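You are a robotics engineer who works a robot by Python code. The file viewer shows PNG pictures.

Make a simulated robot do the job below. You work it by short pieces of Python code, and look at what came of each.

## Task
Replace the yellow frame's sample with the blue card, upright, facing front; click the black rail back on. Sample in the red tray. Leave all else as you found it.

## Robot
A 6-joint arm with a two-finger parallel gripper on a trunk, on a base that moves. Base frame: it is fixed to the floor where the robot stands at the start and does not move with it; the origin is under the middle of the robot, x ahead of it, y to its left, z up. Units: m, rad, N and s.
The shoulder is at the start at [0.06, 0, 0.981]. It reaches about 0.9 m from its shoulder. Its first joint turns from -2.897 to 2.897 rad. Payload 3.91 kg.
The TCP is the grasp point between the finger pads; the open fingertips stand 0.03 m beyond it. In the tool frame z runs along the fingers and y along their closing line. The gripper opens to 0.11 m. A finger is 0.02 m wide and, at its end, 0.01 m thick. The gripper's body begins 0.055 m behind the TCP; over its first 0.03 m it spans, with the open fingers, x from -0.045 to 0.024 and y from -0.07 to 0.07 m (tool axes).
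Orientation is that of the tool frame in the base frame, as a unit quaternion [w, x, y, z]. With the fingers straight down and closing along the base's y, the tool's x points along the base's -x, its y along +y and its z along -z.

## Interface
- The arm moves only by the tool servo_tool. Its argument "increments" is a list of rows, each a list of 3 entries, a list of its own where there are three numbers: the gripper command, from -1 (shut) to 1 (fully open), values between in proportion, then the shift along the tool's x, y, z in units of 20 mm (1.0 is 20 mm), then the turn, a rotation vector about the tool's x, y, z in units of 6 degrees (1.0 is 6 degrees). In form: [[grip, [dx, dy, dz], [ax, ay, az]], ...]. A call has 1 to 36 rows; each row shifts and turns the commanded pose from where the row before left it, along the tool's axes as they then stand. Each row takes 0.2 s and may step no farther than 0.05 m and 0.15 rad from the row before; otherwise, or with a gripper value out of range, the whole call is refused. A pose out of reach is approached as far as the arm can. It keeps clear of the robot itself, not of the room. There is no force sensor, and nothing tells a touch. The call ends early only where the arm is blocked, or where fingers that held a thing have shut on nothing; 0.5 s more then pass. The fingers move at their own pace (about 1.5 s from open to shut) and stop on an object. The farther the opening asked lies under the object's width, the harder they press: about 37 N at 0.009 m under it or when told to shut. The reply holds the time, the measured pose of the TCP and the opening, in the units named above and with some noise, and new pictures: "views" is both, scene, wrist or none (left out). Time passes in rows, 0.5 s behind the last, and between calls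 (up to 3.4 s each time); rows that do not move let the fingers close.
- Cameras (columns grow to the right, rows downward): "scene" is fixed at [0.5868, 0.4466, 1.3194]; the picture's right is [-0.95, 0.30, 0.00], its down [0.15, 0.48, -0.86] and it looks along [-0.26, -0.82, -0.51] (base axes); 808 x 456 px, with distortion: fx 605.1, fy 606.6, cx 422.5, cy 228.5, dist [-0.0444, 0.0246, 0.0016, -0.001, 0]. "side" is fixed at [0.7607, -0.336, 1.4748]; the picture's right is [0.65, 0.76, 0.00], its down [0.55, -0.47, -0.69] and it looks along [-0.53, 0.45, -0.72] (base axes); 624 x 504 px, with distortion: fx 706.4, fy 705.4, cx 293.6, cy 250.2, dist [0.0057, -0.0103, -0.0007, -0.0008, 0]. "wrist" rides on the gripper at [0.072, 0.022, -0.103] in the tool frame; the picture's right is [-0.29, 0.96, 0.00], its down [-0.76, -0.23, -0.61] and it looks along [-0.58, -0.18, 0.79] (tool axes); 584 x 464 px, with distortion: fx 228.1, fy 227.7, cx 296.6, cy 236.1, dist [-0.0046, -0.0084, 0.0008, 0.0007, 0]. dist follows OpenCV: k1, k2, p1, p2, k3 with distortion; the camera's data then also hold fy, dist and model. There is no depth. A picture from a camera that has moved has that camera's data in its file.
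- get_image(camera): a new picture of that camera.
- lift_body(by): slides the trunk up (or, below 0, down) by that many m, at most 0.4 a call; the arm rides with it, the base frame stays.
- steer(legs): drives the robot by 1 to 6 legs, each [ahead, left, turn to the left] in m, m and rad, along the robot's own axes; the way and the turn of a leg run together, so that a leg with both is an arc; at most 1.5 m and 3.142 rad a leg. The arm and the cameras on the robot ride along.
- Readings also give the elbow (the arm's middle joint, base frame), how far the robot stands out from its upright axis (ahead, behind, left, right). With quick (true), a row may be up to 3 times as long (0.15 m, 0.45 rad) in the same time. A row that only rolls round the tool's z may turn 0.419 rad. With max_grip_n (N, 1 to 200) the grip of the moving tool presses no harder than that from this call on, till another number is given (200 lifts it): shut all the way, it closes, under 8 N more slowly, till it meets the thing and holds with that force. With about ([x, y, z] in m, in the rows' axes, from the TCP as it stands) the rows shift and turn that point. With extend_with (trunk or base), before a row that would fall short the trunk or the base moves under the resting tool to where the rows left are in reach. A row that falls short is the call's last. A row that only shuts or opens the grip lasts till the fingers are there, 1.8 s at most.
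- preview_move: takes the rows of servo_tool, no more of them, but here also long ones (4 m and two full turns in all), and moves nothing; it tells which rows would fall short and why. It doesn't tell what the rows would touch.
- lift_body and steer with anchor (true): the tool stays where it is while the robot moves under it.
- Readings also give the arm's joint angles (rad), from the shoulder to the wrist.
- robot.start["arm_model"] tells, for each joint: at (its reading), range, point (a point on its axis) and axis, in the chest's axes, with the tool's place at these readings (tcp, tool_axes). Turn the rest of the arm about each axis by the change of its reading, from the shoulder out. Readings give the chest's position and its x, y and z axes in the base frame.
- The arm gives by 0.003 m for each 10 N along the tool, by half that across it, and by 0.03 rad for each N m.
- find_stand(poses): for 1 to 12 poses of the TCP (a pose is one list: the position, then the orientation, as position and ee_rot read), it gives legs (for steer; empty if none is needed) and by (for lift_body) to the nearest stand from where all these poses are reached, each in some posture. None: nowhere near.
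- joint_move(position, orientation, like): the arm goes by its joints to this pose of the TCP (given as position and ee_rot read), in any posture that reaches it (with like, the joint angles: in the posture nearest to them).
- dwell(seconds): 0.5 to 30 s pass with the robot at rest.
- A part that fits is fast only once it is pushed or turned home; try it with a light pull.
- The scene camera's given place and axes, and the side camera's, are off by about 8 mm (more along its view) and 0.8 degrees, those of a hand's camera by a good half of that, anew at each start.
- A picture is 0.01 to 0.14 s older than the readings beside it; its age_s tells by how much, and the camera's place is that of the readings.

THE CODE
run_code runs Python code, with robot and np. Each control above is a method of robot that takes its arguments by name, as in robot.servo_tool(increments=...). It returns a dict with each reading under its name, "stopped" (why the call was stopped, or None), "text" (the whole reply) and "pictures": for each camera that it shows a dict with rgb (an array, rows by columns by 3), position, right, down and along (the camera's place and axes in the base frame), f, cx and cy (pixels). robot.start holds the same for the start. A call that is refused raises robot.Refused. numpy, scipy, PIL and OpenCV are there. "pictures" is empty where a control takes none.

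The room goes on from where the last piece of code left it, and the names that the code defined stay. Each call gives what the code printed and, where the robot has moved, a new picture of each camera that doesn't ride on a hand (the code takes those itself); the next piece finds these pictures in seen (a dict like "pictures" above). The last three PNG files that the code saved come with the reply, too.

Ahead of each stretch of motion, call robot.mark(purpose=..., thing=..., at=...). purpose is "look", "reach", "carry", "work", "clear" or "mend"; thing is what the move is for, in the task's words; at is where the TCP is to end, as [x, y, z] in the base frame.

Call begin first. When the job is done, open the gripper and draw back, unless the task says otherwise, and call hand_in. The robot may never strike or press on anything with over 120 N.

Request:
begin()

```text
The code runs in /workdir/runs/start0.
time_s: 0.0
position: [0.3675, -0.1515, 1.0343]
ee_rot: [0.0, 0.0, 1.0, 0.0]
opening: 0.1101
joint angles: [0.459, 0.145, 0.0, 1.656, 0.0, 1.34, -0.459]
elbow: [0.0807, -0.0129, 1.3449]
trunk travel left (down, up): [-0.421, 0.169]
robot x, y, heading: [-0.0026, 0.0021, -0.001]
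stands out: [0.419, 0.296, 0.296, 0.296]
chest position: [0.0007, 0.0, 0.9809]
chest axes: [[1.0, 0.0, -0.0002], [0.0, 1.0, -0.0002], [0.0002, 0.0002, 1.0]]
at 0 s; pictures: scene, side
```

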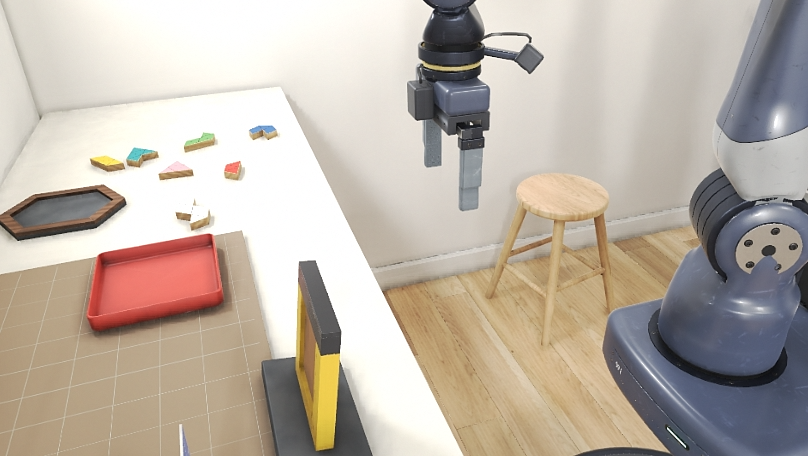

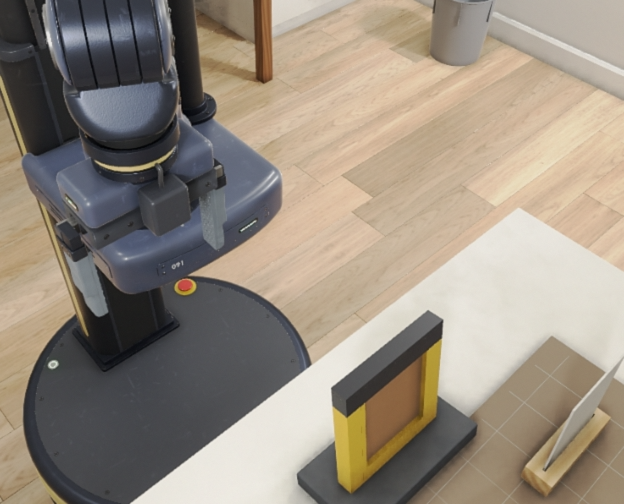

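```python
from PIL import Image
import json
s=robot.start
print(s.keys())
for k,v in s.items():
    if k not in('pictures',): print(k,v)
for c,p in s['pictures'].items():
    print(c,{k:v for k,v in p.items() if k!='rgb'})
w=robot.get_image(camera='wrist')
print(w.keys(), w['text'])
p=w['pictures']['wrist']
print({k:v for k,v in p.items() if k!='rgb'})
Image.fromarray(p['rgb']).resize((1168,928),Image.LANCZOS).save('w.png')
Image.fromarray(s['pictures']['scene']['rgb']).resize((1616,912),Image.LANCZOS).save('sc.png')
Image.fromarray(s['pictures']['side']['rgb']).resize((1248,1008),Image.LANCZOS).save('si.png')
```

```text
dict_keys(['stopped', 'text', 'time_s', 'position', 'ee_rot', 'opening', 'joint angles', 'elbow', 'trunk travel left (down, up)', 'robot x, y, heading', 'stands out', 'chest position', 'chest axes', 'pictures', 'arm_model'])
stopped None
text time_s: 0.0
position: [0.3675, -0.1515, 1.0343]
ee_rot: [0.0, 0.0, 1.0, 0.0]
opening: 0.1101
joint angles: [0.459, 0.145, 0.0, 1.656, 0.0, 1.34, -0.459]
elbow: [0.0807, -0.0129, 1.3449]
trunk travel left (down, up): [-0.421, 0.169]
robot x, y, heading: [-0.0026, 0.0021, -0.001]
stands out: [0.419, 0.296, 0.296, 0.296]
chest position: [0.0007, 0.0, 0.9809]
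chest axes: [[1.0, 0.0, -0.0002], [0.0, 1.0, -0.0002], [0.0002, 0.0002, 1.0]]
time_s 0.0
position [0.3675, -0.1515, 1.0343]
ee_rot [0.0, 0.0, 1.0, 0.0]
opening 0.1101
joint angles [0.459, 0.145, 0.0, 1.656, 0.0, 1.34, -0.459]
elbow [0.0807, -0.0129, 1.3449]
trunk travel left (down, up) [-0.421, 0.169]
robot x, y, heading [-0.0026, 0.0021, -0.001]
stands out [0.419, 0.296, 0.296, 0.296]
chest position [0.0007, 0.0, 0.9809]
chest axes [[1.0, 0.0, -0.0002], [0.0, 1.0, -0.0002], [0.0002, 0.0002, 1.0]]
arm_model {'at': [0.45867, 0.14416, 0.0, 1.65649, -0.00017, 1.34094, -0.45867], 'range': [[-2.86234, 2.86234], [-1.46608, 2.05949], [0.0, 0.0], [0.03491, 2.6529], [-2.86234, 2.86234], [-2.00713, 2.00713], [-3.00197, 3.00197]], 'point': [[0.0598, -0.0001, -0.1655], [0.0598, -0.0002, 0.0002], [0.0738, -0.0071, 0.1082], [0.08, -0.0103, 0.3647], [0.1677, -0.0536, 0.311], [0.3672, -0.1521, 0.259], [0.3672, -0.152, 0.189]], 'axis': [[0.0002, 0.0002, -1.0], [0.4427, 0.8967, 0.0003], [0.0, 0.0, 0.0], [0.4427, 0.8967, 0.0003], [0.8731, -0.431, -0.2277], [0.4427, 0.8967, 0.0002], [0.0002, 0.0001, -1.0]], 'slides': [False, False, False, False, False, False, False], 'tcp': [0.3673, -0.152, 0.054], 'tool_axes': [[-1.0, 0.0, -0.0002], [0.0, 1.0, 0.0001], [0.0002, 0.0001, -1.0]]}
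scene {'position': array([0.5868, 0.4466, 1.3194]), 'right': array([-0.9534,  0.3017,  0.    ]), 'down': array([ 0.153 ,  0.4836, -0.8618]), 'along': array([-0.26  , -0.8216, -0.5072]), 'f': 605.1, 'cx': 422.5, 'cy': 228.5, 'fy': 606.6, 'dist': array([-0.0444,  0.0246,  0.0016, -0.001 ,  0.    ]), 'model': 'radial', 'age_s': 0.039}
wrist {'position': array([ 0.2969, -0.1297,  1.1364]), 'right': array([ 0.2908,  0.9568, -0.0016]), 'down': array([ 0.7598, -0.2299,  0.6081]), 'along': array([ 0.5815, -0.178 , -0.7938]), 'f': 228.1, 'cx': 296.6, 'cy': 236.1, 'fy': 227.7, 'dist': array([-0.0046, -0.0084,  0.0008,  0.0007,  0.    ]), 'model': 'radial', 'age_s': 0.028}
side {'position': array([ 0.7607, -0.336 ,  1.4748]), 'right': array([0.6518, 0.7584, 0.    ]), 'down': array([ 0.5471, -0.4703, -0.6925]), 'along': array([-0.5251,  0.4514, -0.7215]), 'f': 706.4, 'cx': 293.6, 'cy': 250.2, 'fy': 705.4, 'dist': array([ 0.0057, -0.0103, -0.0007, -0.0008,  0.    ]), 'model': 'radial', 'age_s': 0.057}
dict_keys(['stopped', 'text', 'taken', 'pictures']) taken
{'position': array([ 0.2969, -0.1297,  1.1364]), 'right': array([ 0.2908,  0.9568, -0.0016]), 'down': array([ 0.7598, -0.2299,  0.6081]), 'along': array([ 0.5815, -0.178 , -0.7938]), 'f': 228.1, 'cx': 296.6, 'cy': 236.1, 'fy': 227.7, 'dist': array([-0.0046, -0.0084,  0.0008,  0.0007,  0.    ]), 'model': 'radial', 'age_s': 0.028}
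at 0 s; pictures: w.png, sc.png, si.png
```

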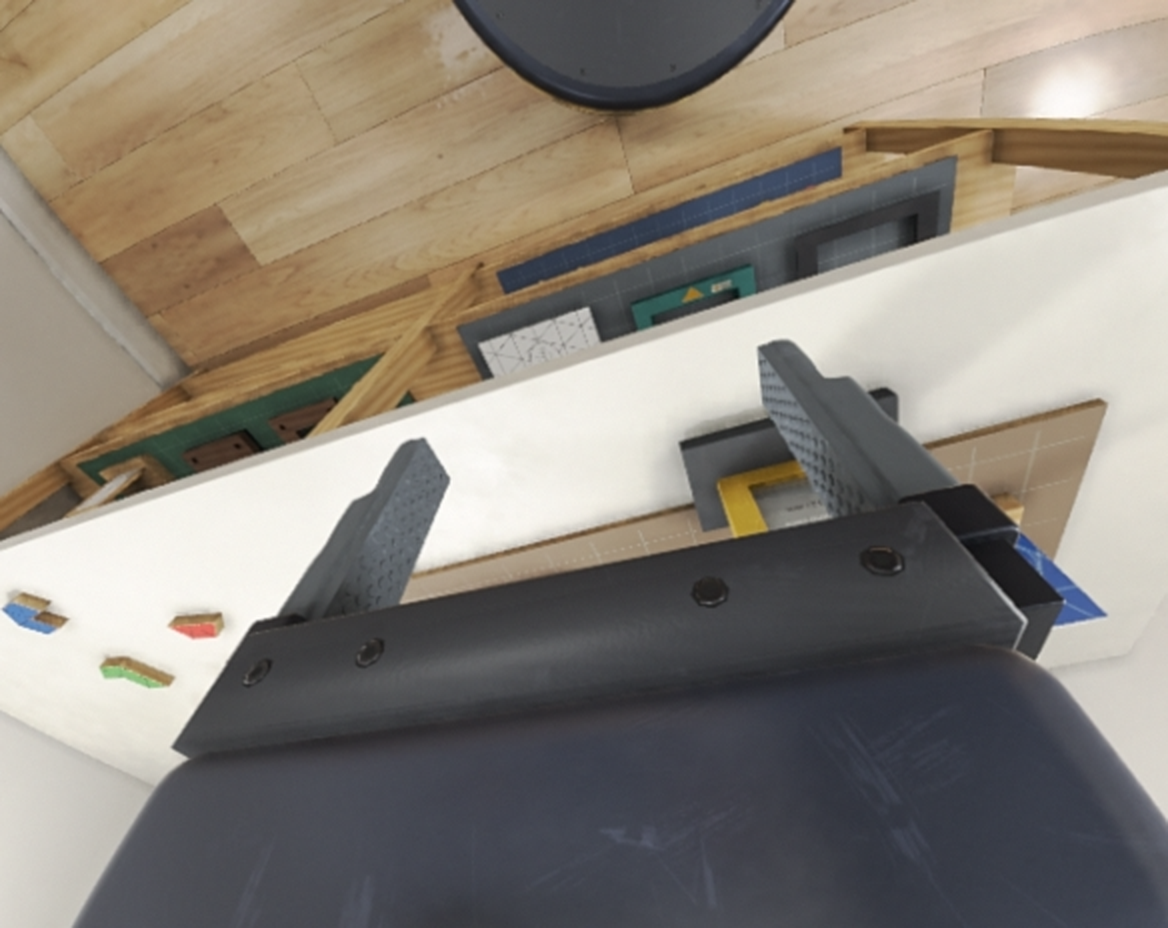

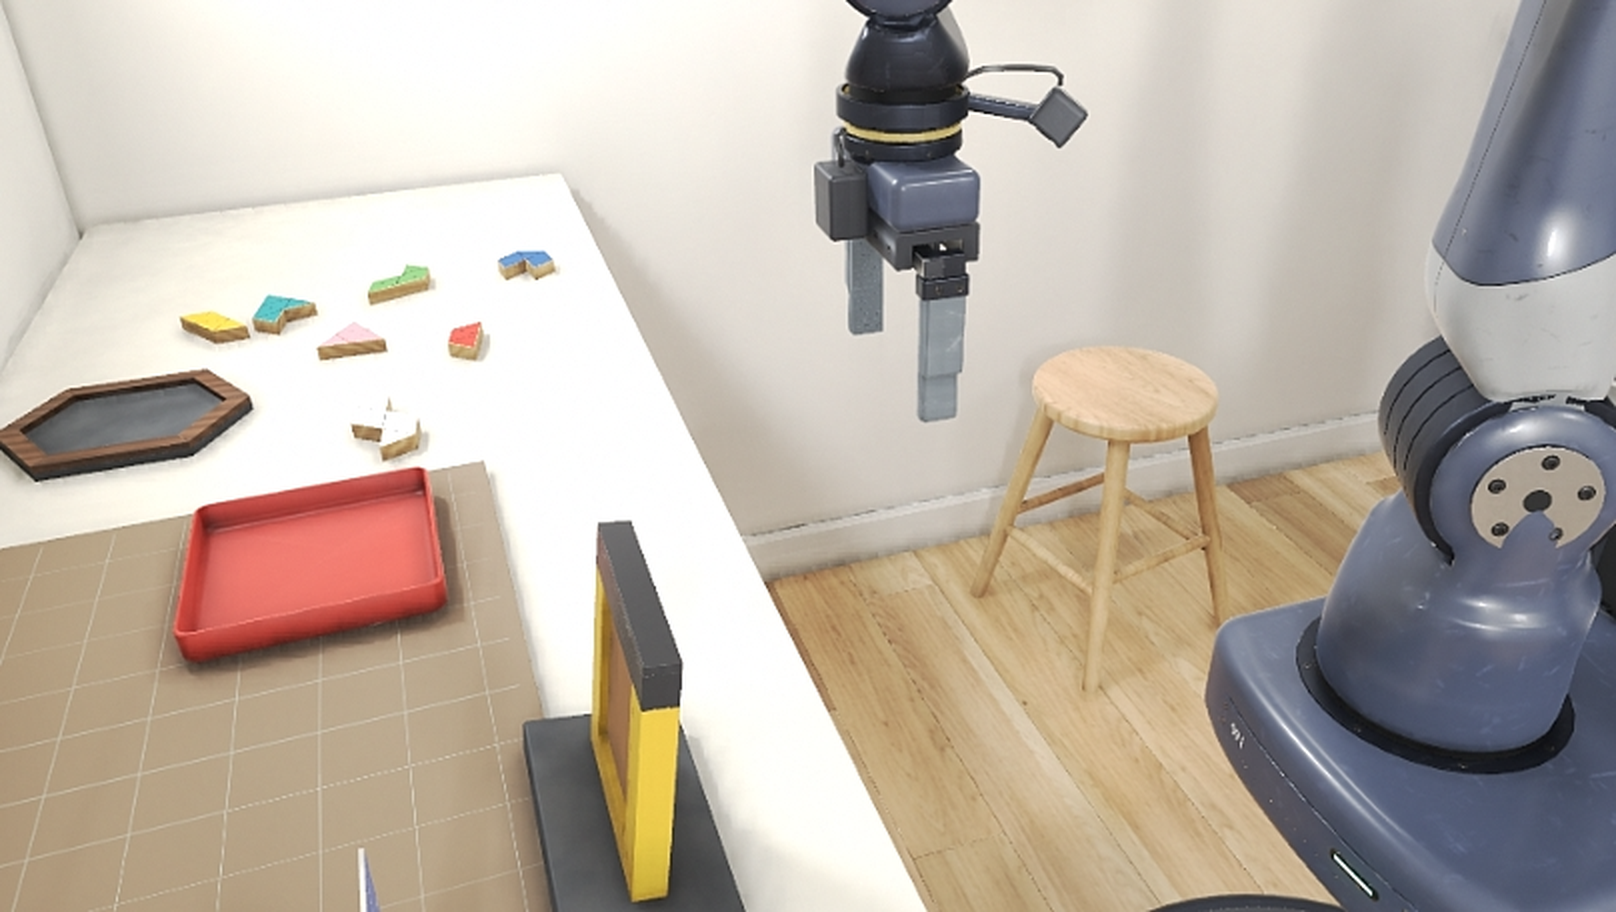

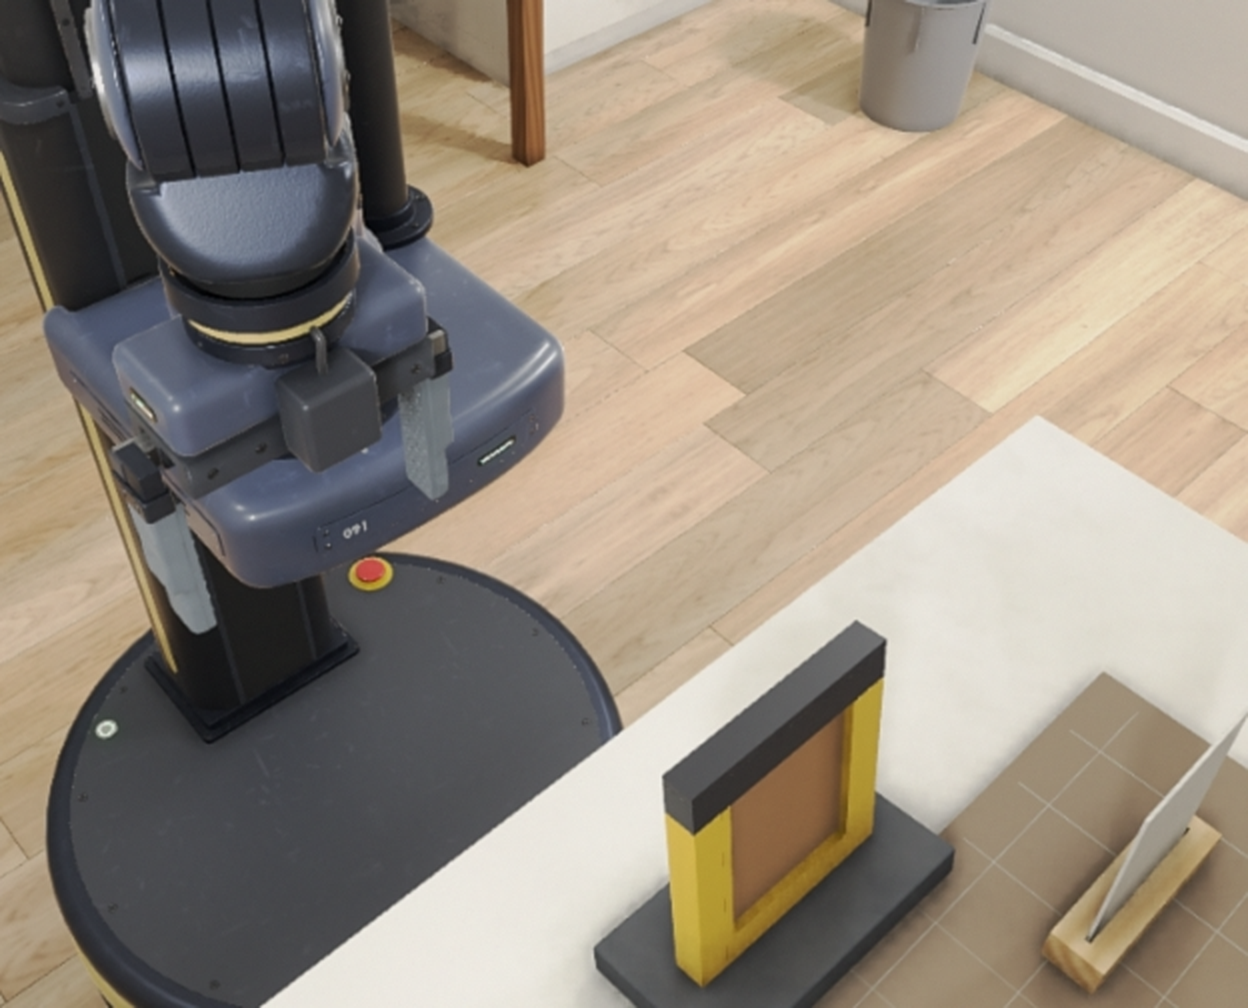

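```python
import cv2
from scipy.spatial.transform import Rotation as Rot
def K(p): return np.array([[p['f'],0,p['cx']],[0,p.get('fy',p['f']),p['cy']],[0,0,1.]])
def Rc(p): return np.array([p['right'],p['down'],p['along']]).T
def ray(p,uv):
    x=cv2.undistortPoints(np.array([[uv]],float),K(p),np.array(p['dist'],float))[0,0]
    d=Rc(p)@np.array([x[0],x[1],1]); return np.array(p['position'],float),d/np.linalg.norm(d)
def proj(p,X):
    X=np.atleast_2d(np.array(X,float)); Xc=(X-p['position'])@Rc(p)
    return cv2.projectPoints(Xc,np.zeros(3),np.zeros(3),K(p),np.array(p['dist'],float))[0][:,0]
def tri(*obs):
    A=np.zeros((3,3));b=np.zeros(3);rs=[]
    for p,uv in obs:
        o,d=ray(p,uv);M=np.eye(3)-np.outer(d,d);A+=M;b+=M@o;rs.append((o,M))
    X=np.linalg.solve(A,b); return X,[round(float(np.linalg.norm(M@(X-o))),4) for o,M in rs]
def onz(p,uv,z):
    o,d=ray(p,uv); return o+d*(z-o[2])/d[2]
def onpl(p,uv,P,n):
    o,d=ray(p,uv); return o+d*((np.array(P)-o)@n)/(d@n)
from PIL import ImageDraw
def crop(p,box,sc,name,pts=None,step=10,gain=1.0):
    im=p['rgb'] if isinstance(p,dict) else p
    x0,y0,x1,y1=box
    a=im[y0:y1,x0:x1]
    if gain!=1: a=(255*(a/255.)**(1/gain)).astype(np.uint8)
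    I=Image.fromarray(a).resize(((x1-x0)*sc,(y1-y0)*sc),Image.BICUBIC)
    d=ImageDraw.Draw(I)
    for x in range((x0//step+1)*step,x1,step):
        X=(x-x0+.5)*sc; d.line([X,0,X,6],fill=(255,0,0)); d.text((X-8,8),str(x),fill=(255,0,0))
    for y in range((y0//step+1)*step,y1,step):
        Y=(y-y0+.5)*sc; d.line([0,Y,6,Y],fill=(255,0,0)); d.text((8,Y-5),str(y),fill=(255,0,0))
    if pts is not None:
        for u,v in pts:
            X=(u-x0+.5)*sc;Y=(v-y0+.5)*sc; d.ellipse([X-2,Y-2,X+2,Y+2],outline=(0,255,0))
    I.save(name)
def avg(cam,n=6):
    ps=[robot.get_image(camera=cam)['pictures'][cam] for i in range(n)]
    p=dict(ps[-1]); p['rgb']=np.mean([q['rgb'].astype(float) for q in ps],0).round().astype(np.uint8)
    for k in('position','right','down','along'): p[k]=np.mean([q[k] for q in ps],0)
    return p
SC0=avg('scene');SI0=avg('side');W0=avg('wrist')
crop(SC0,(250,245,390,456),5,'a.png')
crop(SI0,(285,300,490,504),5,'b.png')
crop(W0,(330,160,584,340),5,'c.png')
```

```text
at 0 s; pictures: a.png, b.png, c.png
```

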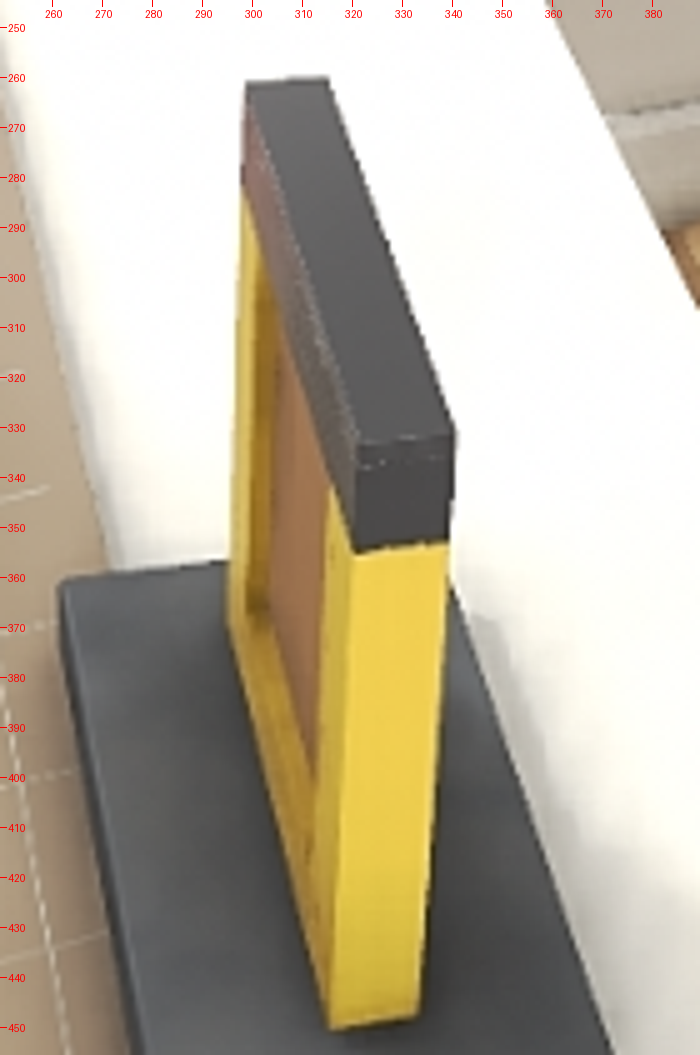

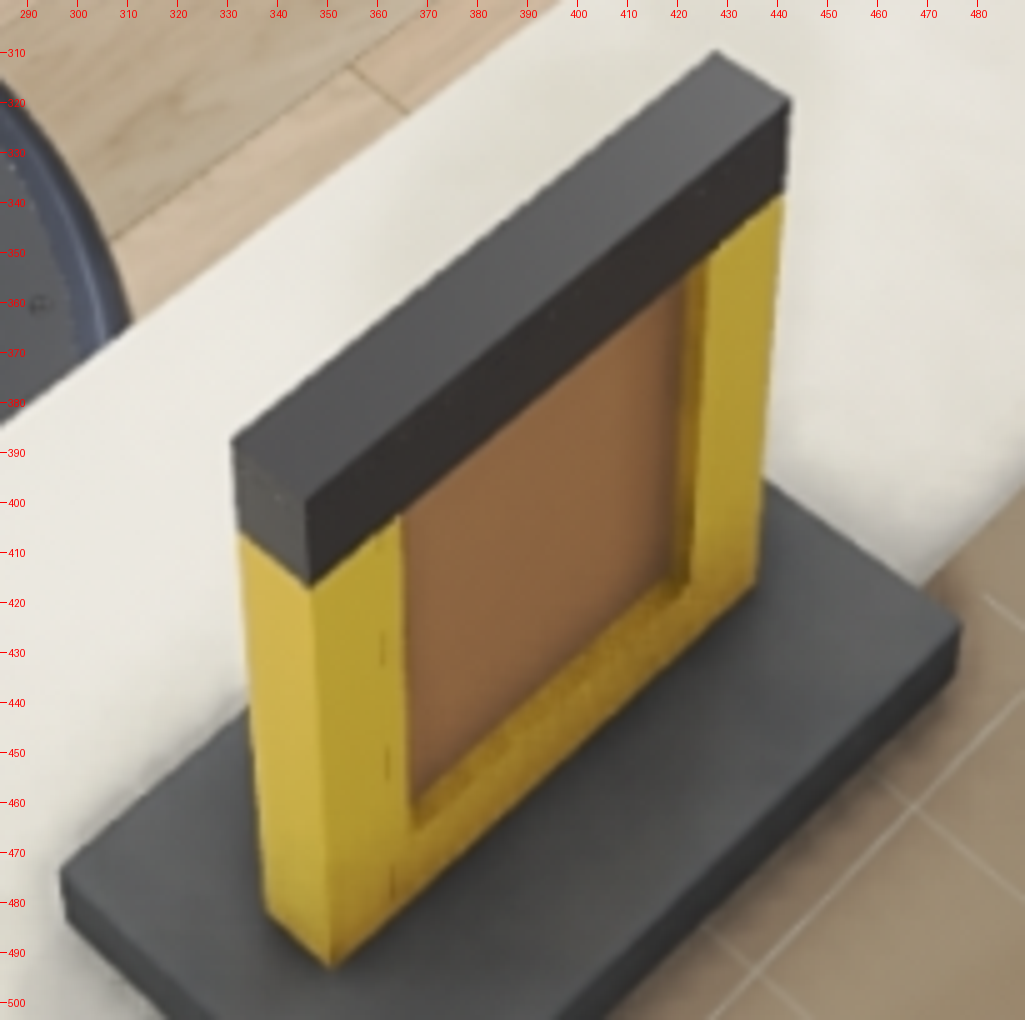

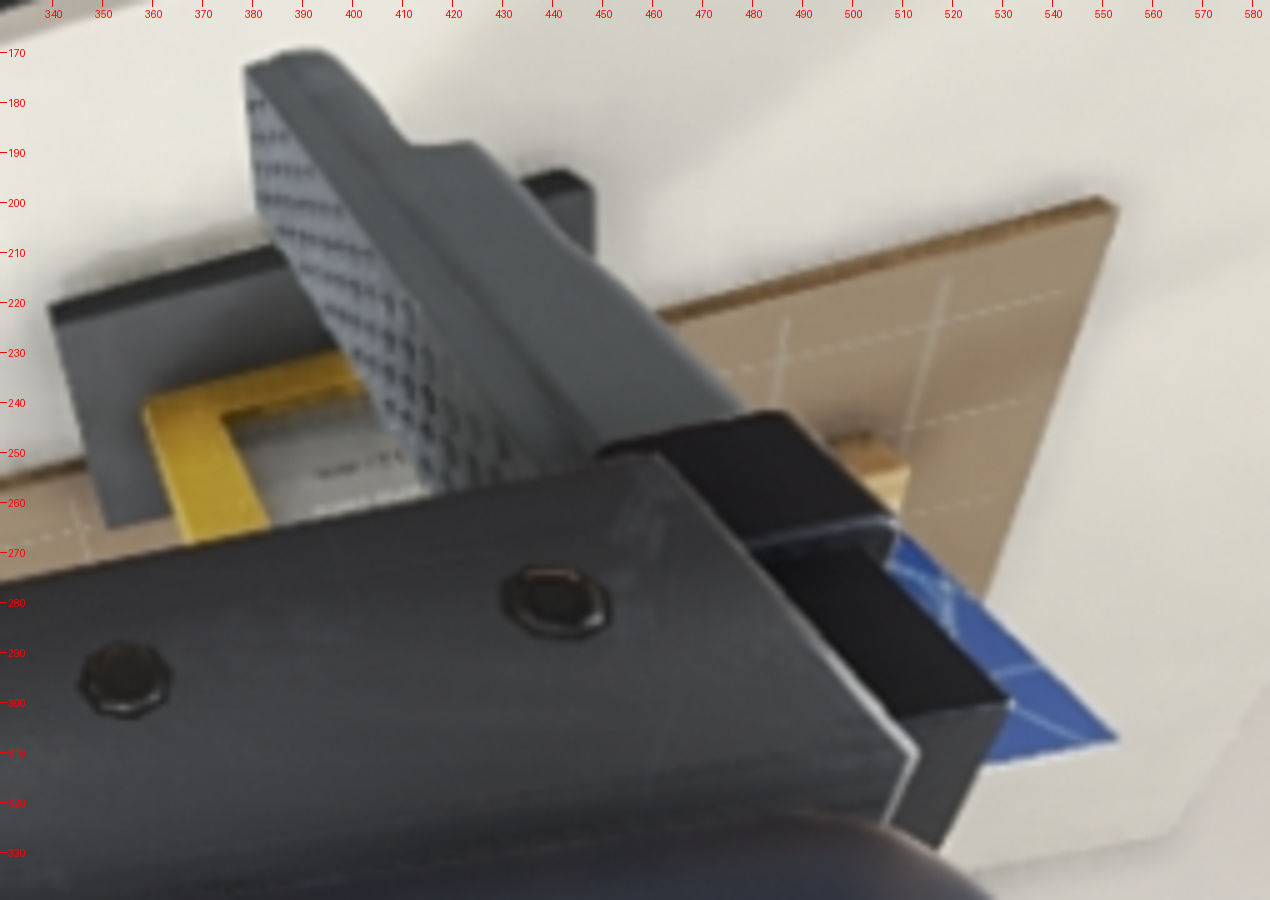

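```python
np.set_printoptions(precision=4,suppress=True)
P={'rt+-':((298.7,260.8),(345.5,399.5)),'rt--':((315,260),(330.5,387.3)),'rt++':((321,333),(442.5,319.3)),'rt-+':((340.5,330.7),(427.5,309.5)),
'rb++':((320.5,355),(441,338)),'rb+-':((298,281.5),(346.5,417)),'fb++':((315.3,450.3),(435.5,416)),'fb+-':((295.3,370),(350.5,493))}
for k,(a,b) in P.items(): print(k,*tri((SC0,a),(SI0,b)))
print('base+-',*tri((SC0,(261.5,360.3)),(W0,(351,265))))
print('base--',*tri((SI0,(296.5,474)),(W0,(340,224.5))))
print('fb--',*tri((SI0,(337.5,482)),(W0,(358.5,241))))
crop(SI0,(500,330,624,504),6,'a.png')
crop(SC0,(400,100,500,220),8,'b.png')
crop(SI0,(50,150,250,330),5,'c.png')
```

```text
rt+- [ 0.5504 -0.0982  0.9683] [0.0005, 0.0005]
rt-- [ 0.533  -0.0985  0.9659] [0.0009, 0.0009]
rt++ [0.5473 0.0257 0.9696] [0.0003, 0.0003]
rt-+ [0.5299 0.0254 0.9676] [0.0004, 0.0004]
rb++ [0.5501 0.0258 0.9446] [0.0001, 0.0001]
rb+- [ 0.5534 -0.0975  0.9431] [0.001, 0.001]
fb++ [0.5658 0.027  0.8241] [0.0004, 0.0004]
fb+- [ 0.5688 -0.097   0.821 ] [0.0016, 0.0016]
base+- [ 0.6092 -0.1185  0.8313] [0.0046, 0.0046]
base-- [ 0.5208 -0.1248  0.8269] [0.001, 0.001]
fb-- [ 0.556  -0.1023  0.8362] [0.0021, 0.0021]
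at 0 s; pictures: a.png, b.png, c.png
```

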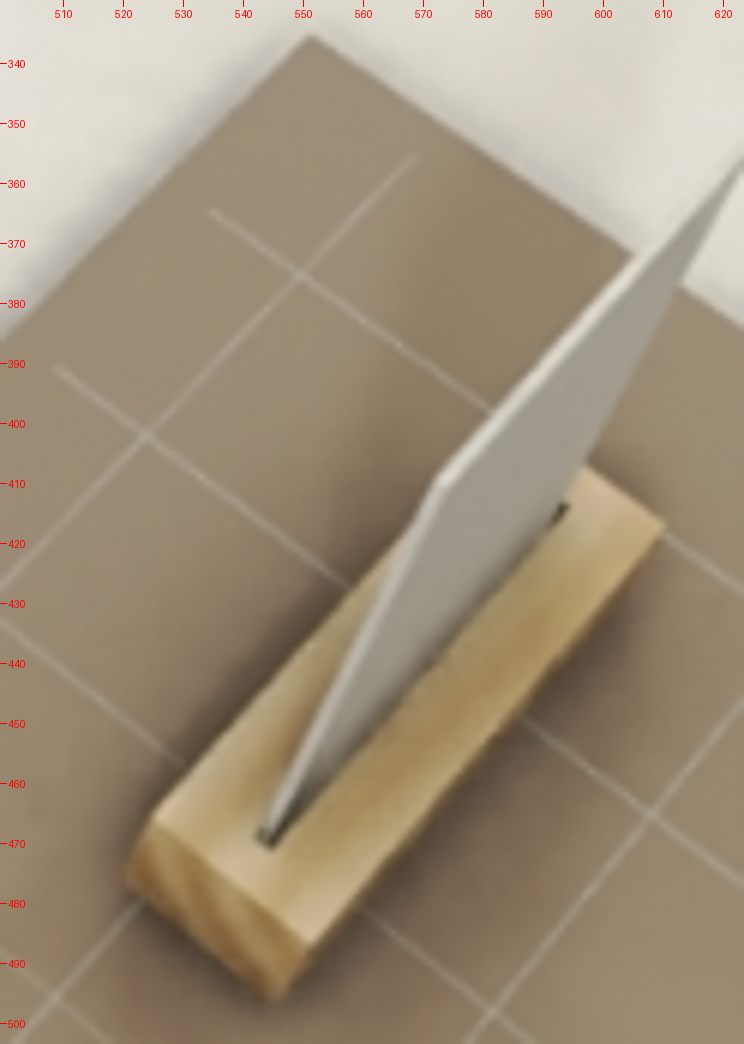

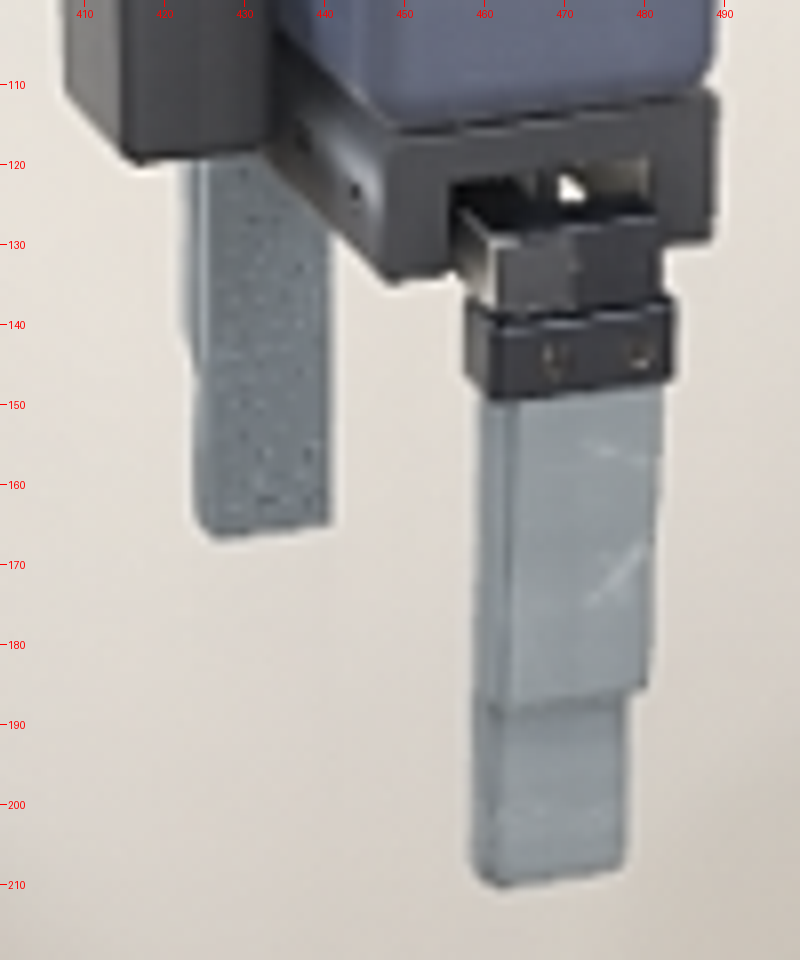

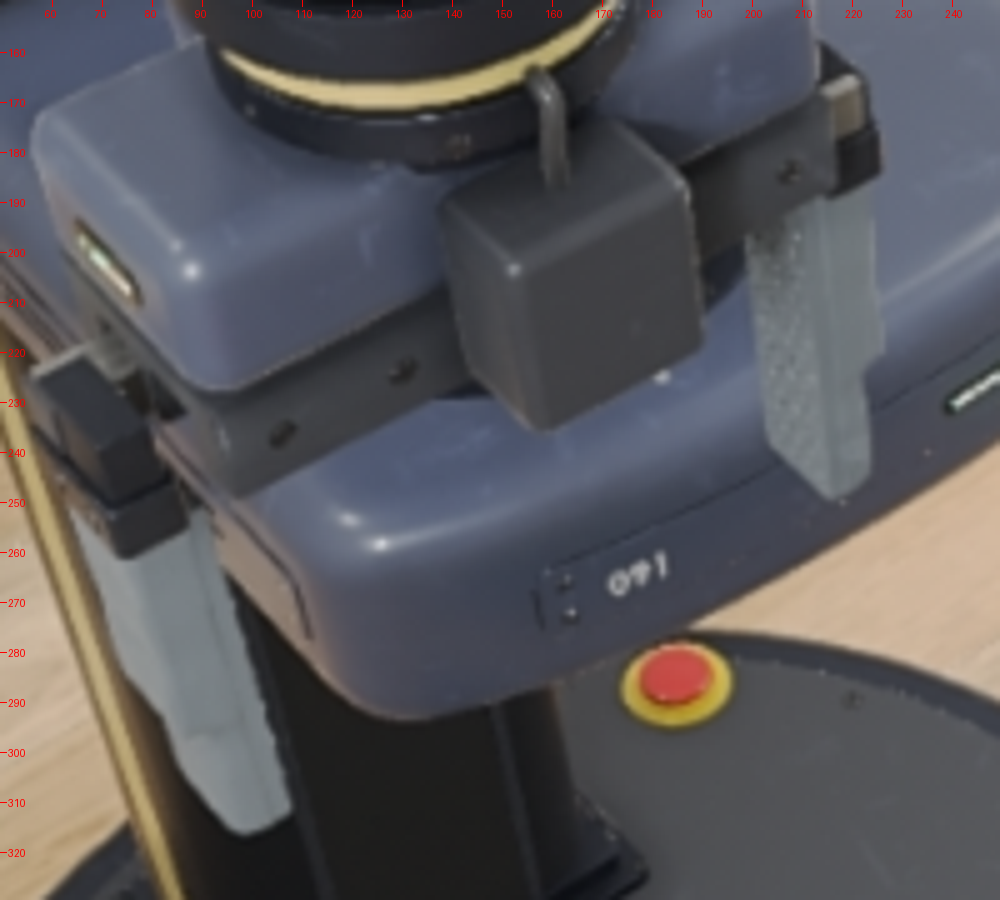

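```python
crop(SC0,(160,405,220,456),12,'a.png',step=5)
crop(SC0,(70,220,260,345),6,'b.png')
crop(W0,(120,200,260,340),6,'c.png')
print('card top -y',*tri((SC0,(181,424.5)),(SI0,(573,410.3))))
print('card top +y',*tri((W0,(553,307)),(SI0,(624.5,353.5))))
print('mat corner',*tri((W0,(553,202)),(SI0,(551,335.3))))
def pose(r): 
    q=r['ee_rot']; return np.array(r['position']),Rot.from_quat([q[1],q[2],q[3],q[0]]).as_matrix()
p0,R0=pose(robot.start)
for sy in(1,-1):
  for sx in(1,-1):
    X=p0+R0@np.array([sx*.01,sy*.055,.03]); print(sx,sy,proj(SC0,X),proj(SI0,X),proj(W0,X))
```

```text
card top -y [0.6722 0.0613 0.9331] [0.0004, 0.0004]
card top +y [0.6702 0.1432 0.9413] [0.0007, 0.0007]
mat corner [0.5807 0.2096 0.8201] [0.0001, 0.0001]
1 1 [[472.2425 204.6726]] [[206.5974 242.2659]] [[380.8198 165.1211]]
-1 1 [[455.1864 207.2842]] [[219.3949 254.0396]] [[383.2392 194.4398]]
1 -1 [[439.7445 164.8877]] [[102.704  301.4871]] [[214.1994 211.538 ]]
-1 -1 [[424.5121 166.9077]] [[114.7565 315.2763]] [[227.9551 234.1445]]
at 0 s; pictures: a.png, b.png, c.png
```

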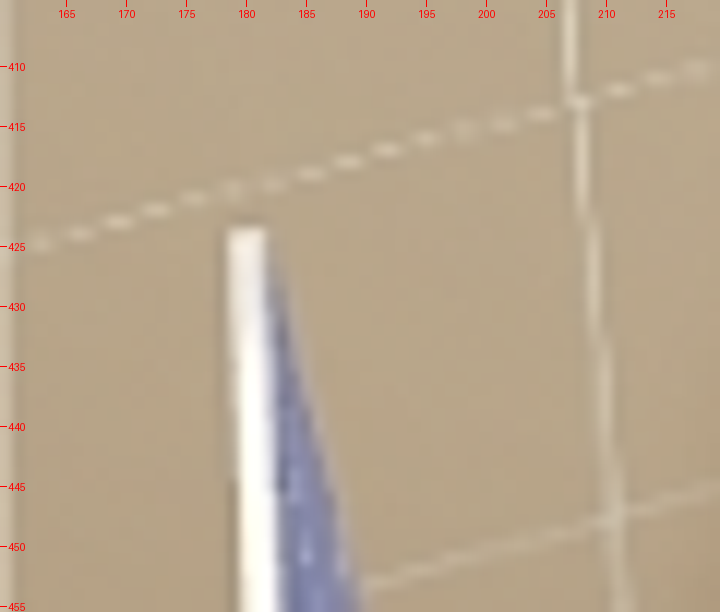

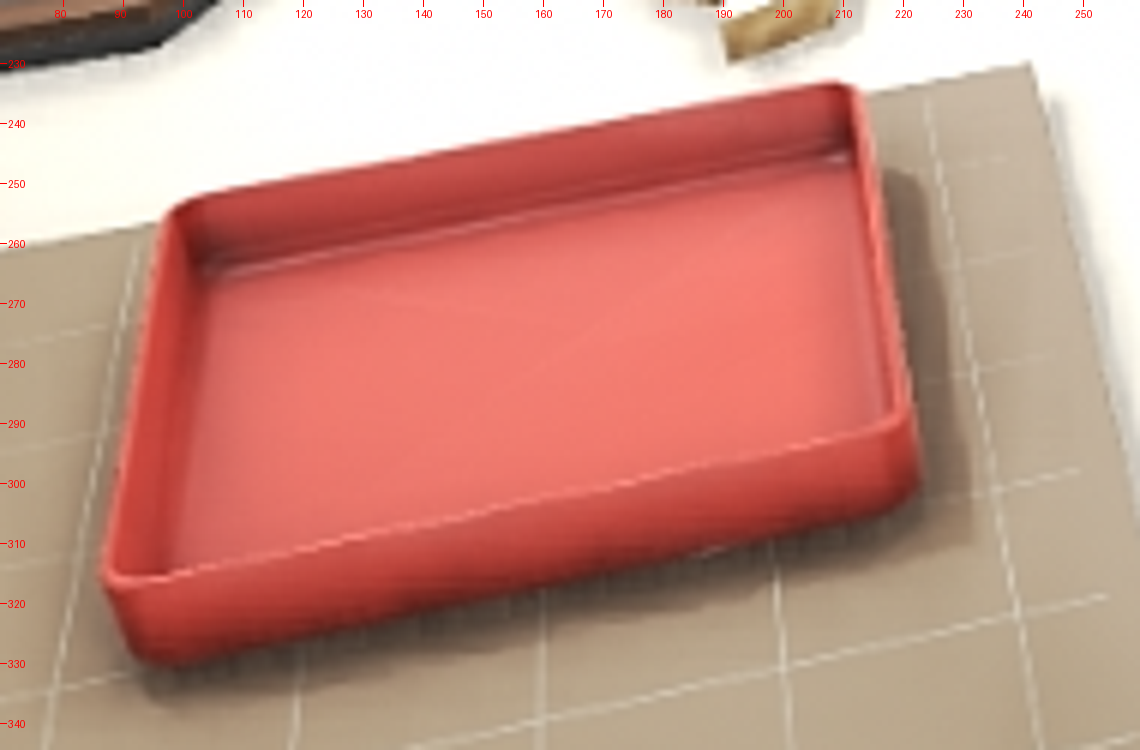

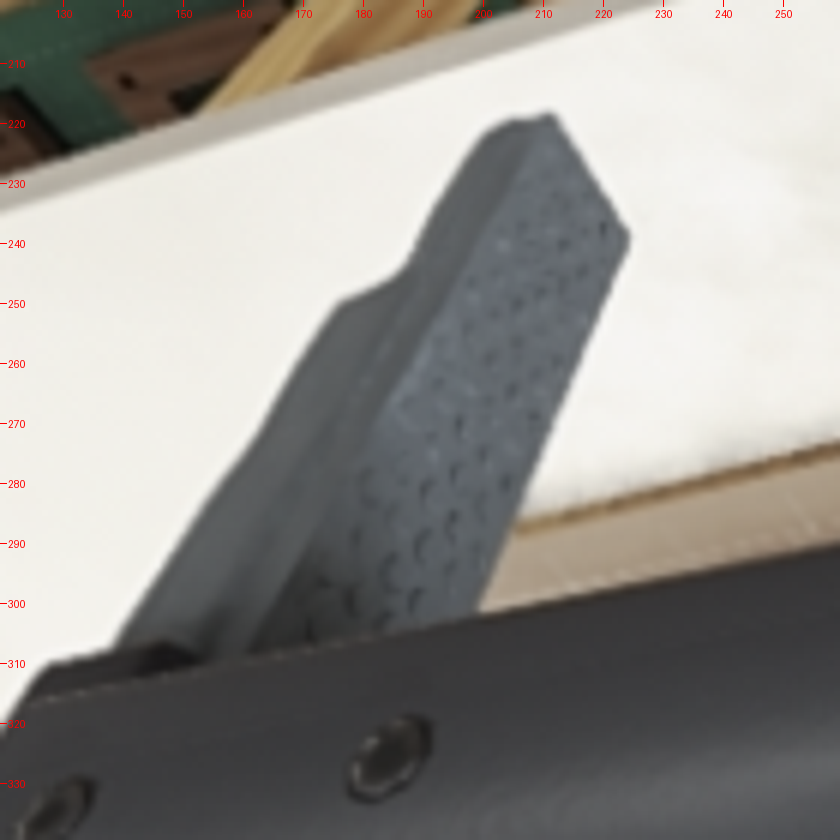

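```python
ps=[robot.get_image(camera='wrist')['pictures']['wrist'] for i in range(5)]
for q in ps: print(q['position'],q['along'],q['right'], q['rgb'][100,100])
print('cam in tool',R0.T@(W0['position']-p0)); print(R0.T@Rc(W0))
from scipy.spatial.transform import Slerp
def quat(R):
    q=Rot.from_matrix(R).as_quat(); return [q[3],q[0],q[1],q[2]]
def rows_from(poses,grips,p,R):
    rows=[]
    for (pn,Rn),g in zip(poses,grips):
        d=R.T@(pn-p)/0.02; a=Rot.from_matrix(R.T@Rn).as_rotvec()/np.radians(6)
        rows.append([float(g),d.tolist(),a.tolist()]); p,R=pn,Rn
    return rows
def G(w): return float(np.clip(w/0.055-1,-1,1))
def frameR(yaw,lean):  # columns: back normal, along rail, up
    return (Rot.from_euler('z',yaw)*Rot.from_euler('y',-lean)).as_matrix()
def toolR(F): return np.array([-F[:,1],-F[:,0],-F[:,2]]).T
F=frameR(np.radians(1.4),np.radians(7.3)); Rg=toolR(F); print(F,np.linalg.det(Rg))
top=np.array([0.540,-0.0364,0.968])
for nm,pp,RR in [('pre',top+F[:,2]*.07,Rg),('g',top+F[:,2]*.012,Rg),('hi',top+F[:,2]*.17,Rg)]:
    print(nm,robot.preview_move(increments=rows_from([(pp,RR)],[1],p0,R0))['text'])
for uv in [(97,254),(212,231.5),(222,289),(86,317.5)]: print('tray',onz(SC0,uv,0.842))
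print('mat',onz(SC0,(241.5,230),0.82))
```

```text
[ 0.2969 -0.1297  1.1364] [ 0.5815 -0.178  -0.7938] [ 0.2908  0.9568 -0.0016] [169 144 103]
[ 0.2969 -0.1297  1.1364] [ 0.5815 -0.178  -0.7938] [ 0.2908  0.9568 -0.0016] [164 140 101]
[ 0.2969 -0.1297  1.1364] [ 0.5815 -0.178  -0.7938] [ 0.2908  0.9568 -0.0016] [165 141 100]
[ 0.2969 -0.1297  1.1364] [ 0.5815 -0.178  -0.7938] [ 0.2908  0.9568 -0.0016] [184 157 113]
[ 0.2969 -0.1297  1.1364] [ 0.5815 -0.178  -0.7938] [ 0.2908  0.9568 -0.0016] [167 141 101]
cam in tool [ 0.0706  0.0218 -0.1021]
[[-0.2908 -0.7598 -0.5815]
 [ 0.9568 -0.2299 -0.178 ]
 [ 0.0016 -0.6081  0.7938]]
[[ 0.9916 -0.0244 -0.127 ]
 [ 0.0242  0.9997 -0.0031]
 [ 0.1271 -0.      0.9919]] 1.0000000000000002
pre every row is in reach
g every row is in reach
hi every row is in reach
tray [ 0.8188 -0.4013  0.842 ]
tray [ 0.6556 -0.4167  0.842 ]
tray [ 0.645  -0.2563  0.842 ]
tray [ 0.8111 -0.2453  0.842 ]
mat [ 0.6127 -0.4468  0.82  ]
at 0 s; pictures: scene, side
```

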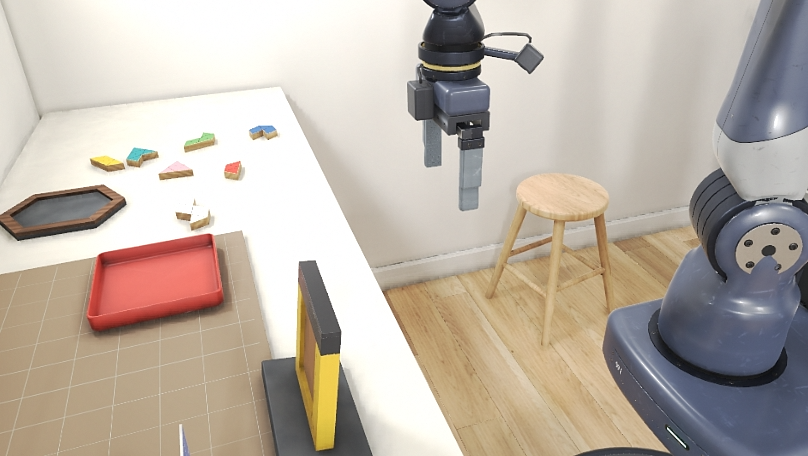

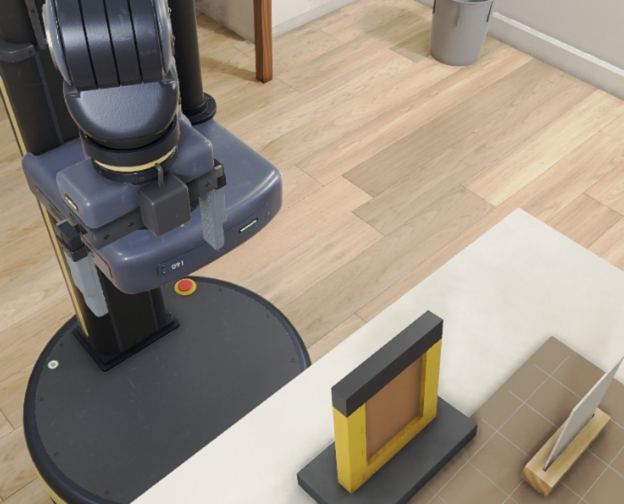

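```python
CMD=[p0.copy(),R0.copy(),1.0]
LOG=[]
def ease(n,a=0.3):
    t=(np.arange(n)+.5)/n; v=np.minimum(1,np.minimum(t,1-t)/a); s=np.cumsum(v); return s/s[-1]
def line(p,R,n,g=None,start=None):
    ps,Rs,gs=start or CMD
    g=gs if g is None else g
    sl=Slerp([0,1],Rot.from_matrix([Rs,R])); S=np.clip(ease(n),0,1)
    return [(ps+(p-ps)*s,sl(s).as_matrix()) for s in S],[g]*n
def run(poses,grips,**kw):
    rows=rows_from(poses,grips,CMD[0],CMD[1])
    r=robot.servo_tool(increments=rows,views='none',**kw)
    CMD[0],CMD[1],CMD[2]=poses[-1][0].copy(),poses[-1][1].copy(),grips[-1]
    p,R=pose(r); LOG.append(r)
    print('t',r['time_s'],'stopped',r['stopped'],'pos',p,'err mm',(p-CMD[0])*1e3,'rot err deg',np.degrees(Rot.from_matrix(R@CMD[1].T).as_rotvec()),'open',r['opening'])
    return r
SN={0:dict(scene=SC0,side=SI0,wrist=W0,r=robot.start,cmd=(p0.copy(),R0.copy()))}
def snap(k):
    SN[k]=dict(scene=avg('scene'),side=avg('side'),wrist=avg('wrist'),r=LOG[-1],cmd=(CMD[0].copy(),CMD[1].copy())); return SN[k]
pre=top+F[:,2]*.065
robot.mark(purpose='reach',thing='black rail',at=pre.tolist())
r=run(*line(pre,Rg,15,G(0.05)))
print(r['text'])
S=snap(1)
crop(S['wrist'],(0,0,584,464),2,'w.png',step=50)
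```

```text
Traceback (most recent call last):
  File "code6", line 23, in <module>
    r=run(*line(pre,Rg,15,G(0.05)))
  File "code6", line 13, in run
    r=robot.servo_tool(increments=rows,views='none',**kw)
Refused: row 5 steps farther than a row can; nothing moved
at 0 s; pictures: scene, side
```

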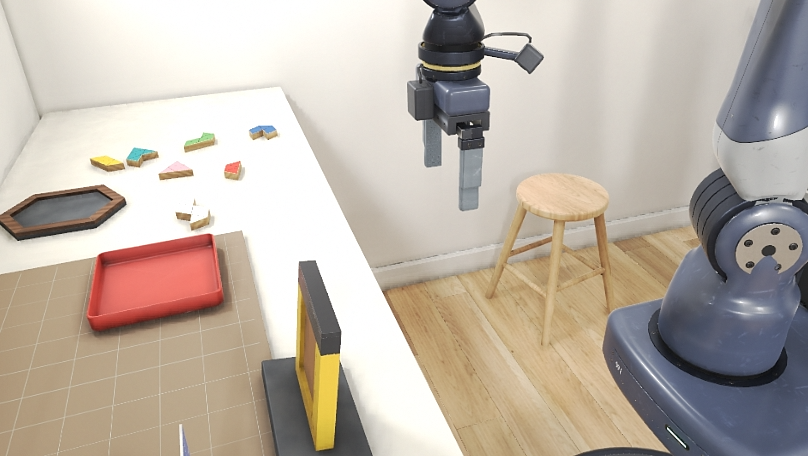

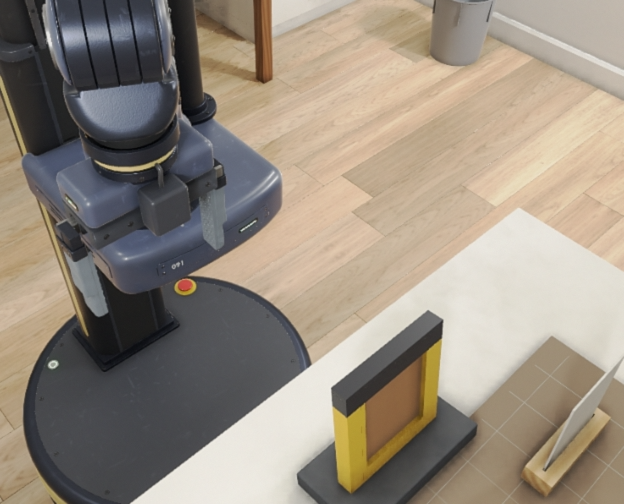

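```python
r=run(*line(pre,Rg,16,G(0.05)))
print(r['text'])
S=snap(1)
crop(S['wrist'],(0,0,584,464),2,'w.png',step=50)
```

```text
t 4.2 stopped None pos [ 0.5327 -0.0366  1.0311] err mm [ 0.9567  0.0018 -1.3731] rot err deg [-0.0917  0.3232 -0.0248] open 0.0497
time_s: 4.2
position: [0.5327, -0.0366, 1.0311]
ee_rot: [-0.043, 0.714, -0.697, 0.043]
opening: 0.0497
joint angles: [0.084, 0.424, 0.0, 1.325, 0.012, 1.271, -1.681]
elbow: [0.1819, -0.0086, 1.3234]
joints allow a turn about the tool's z of: [4.538, -1.222]
trunk travel left (down, up): [-0.421, 0.169]
robot x, y, heading: [-0.0026, 0.0021, -0.001]
stands out: [0.581, 0.296, 0.296, 0.296]
chest position: [0.0011, 0.0001, 0.9809]
chest axes: [[1.0, 0.0, -0.0006], [0.0, 1.0, -0.0004], [0.0006, 0.0004, 1.0]]
at 4 s; pictures: scene, side, w.png
```

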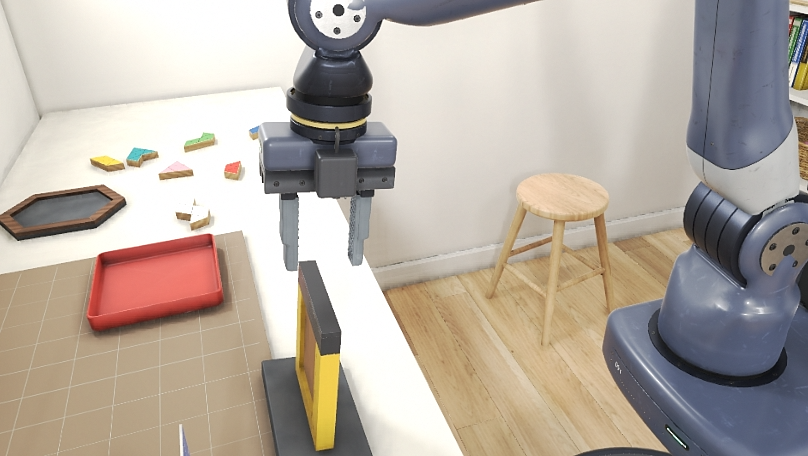

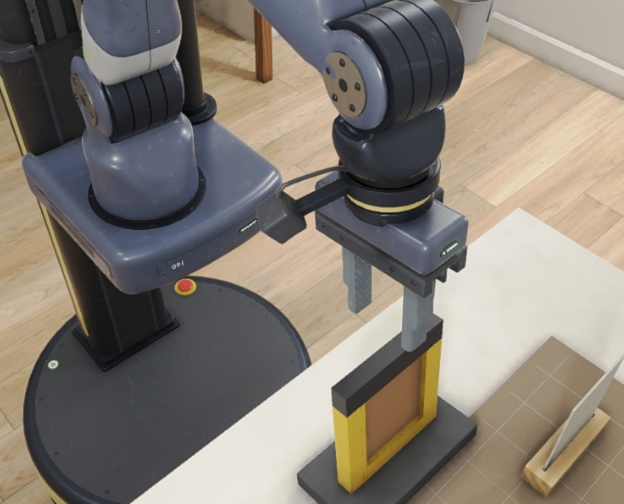

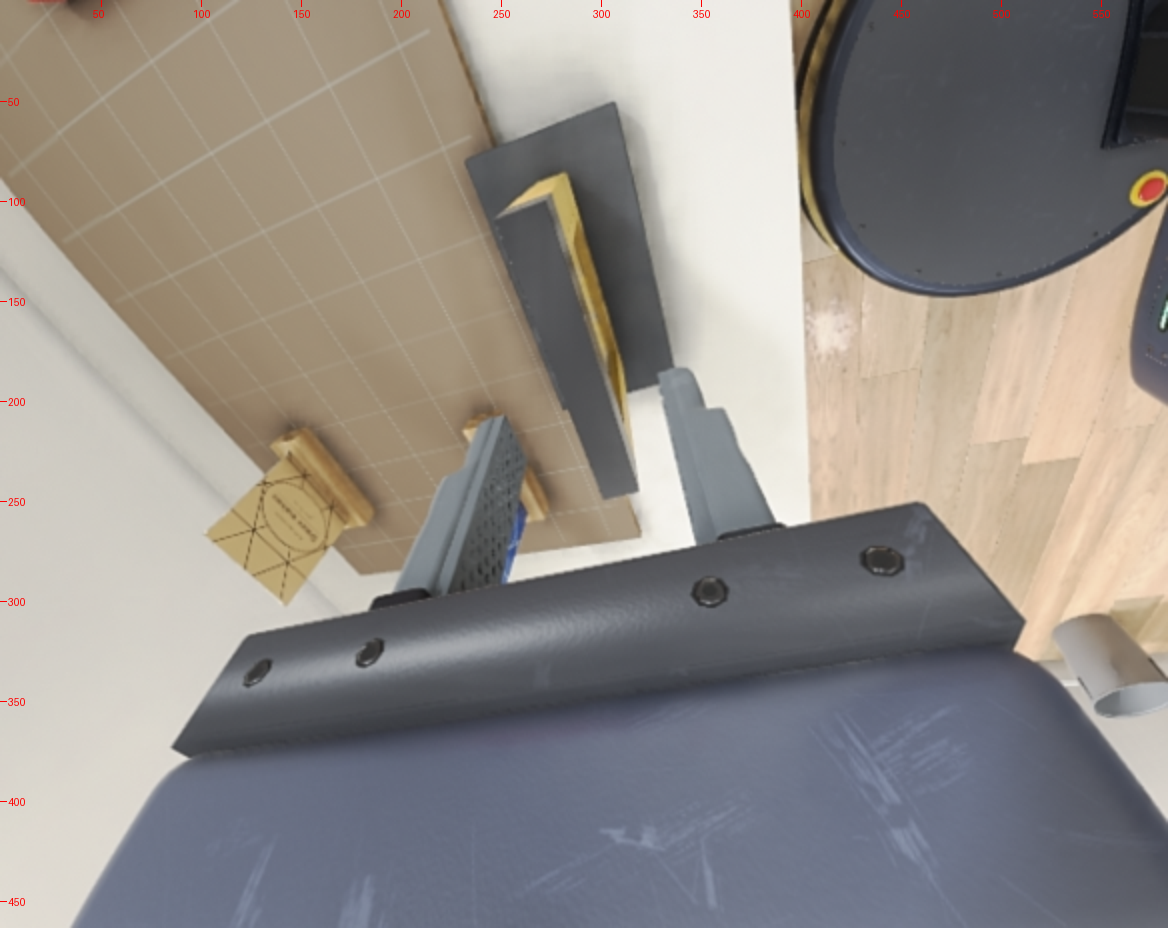

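```python
S=SN[1]
crop(S['wrist'],(220,40,370,260),5,'a.png')
crop(S['scene'],(255,160,405,290),8,'b.png')
crop(S['side'],(310,210,470,365),7,'c.png')
```

```text
at 4 s; pictures: a.png, b.png, c.png
```

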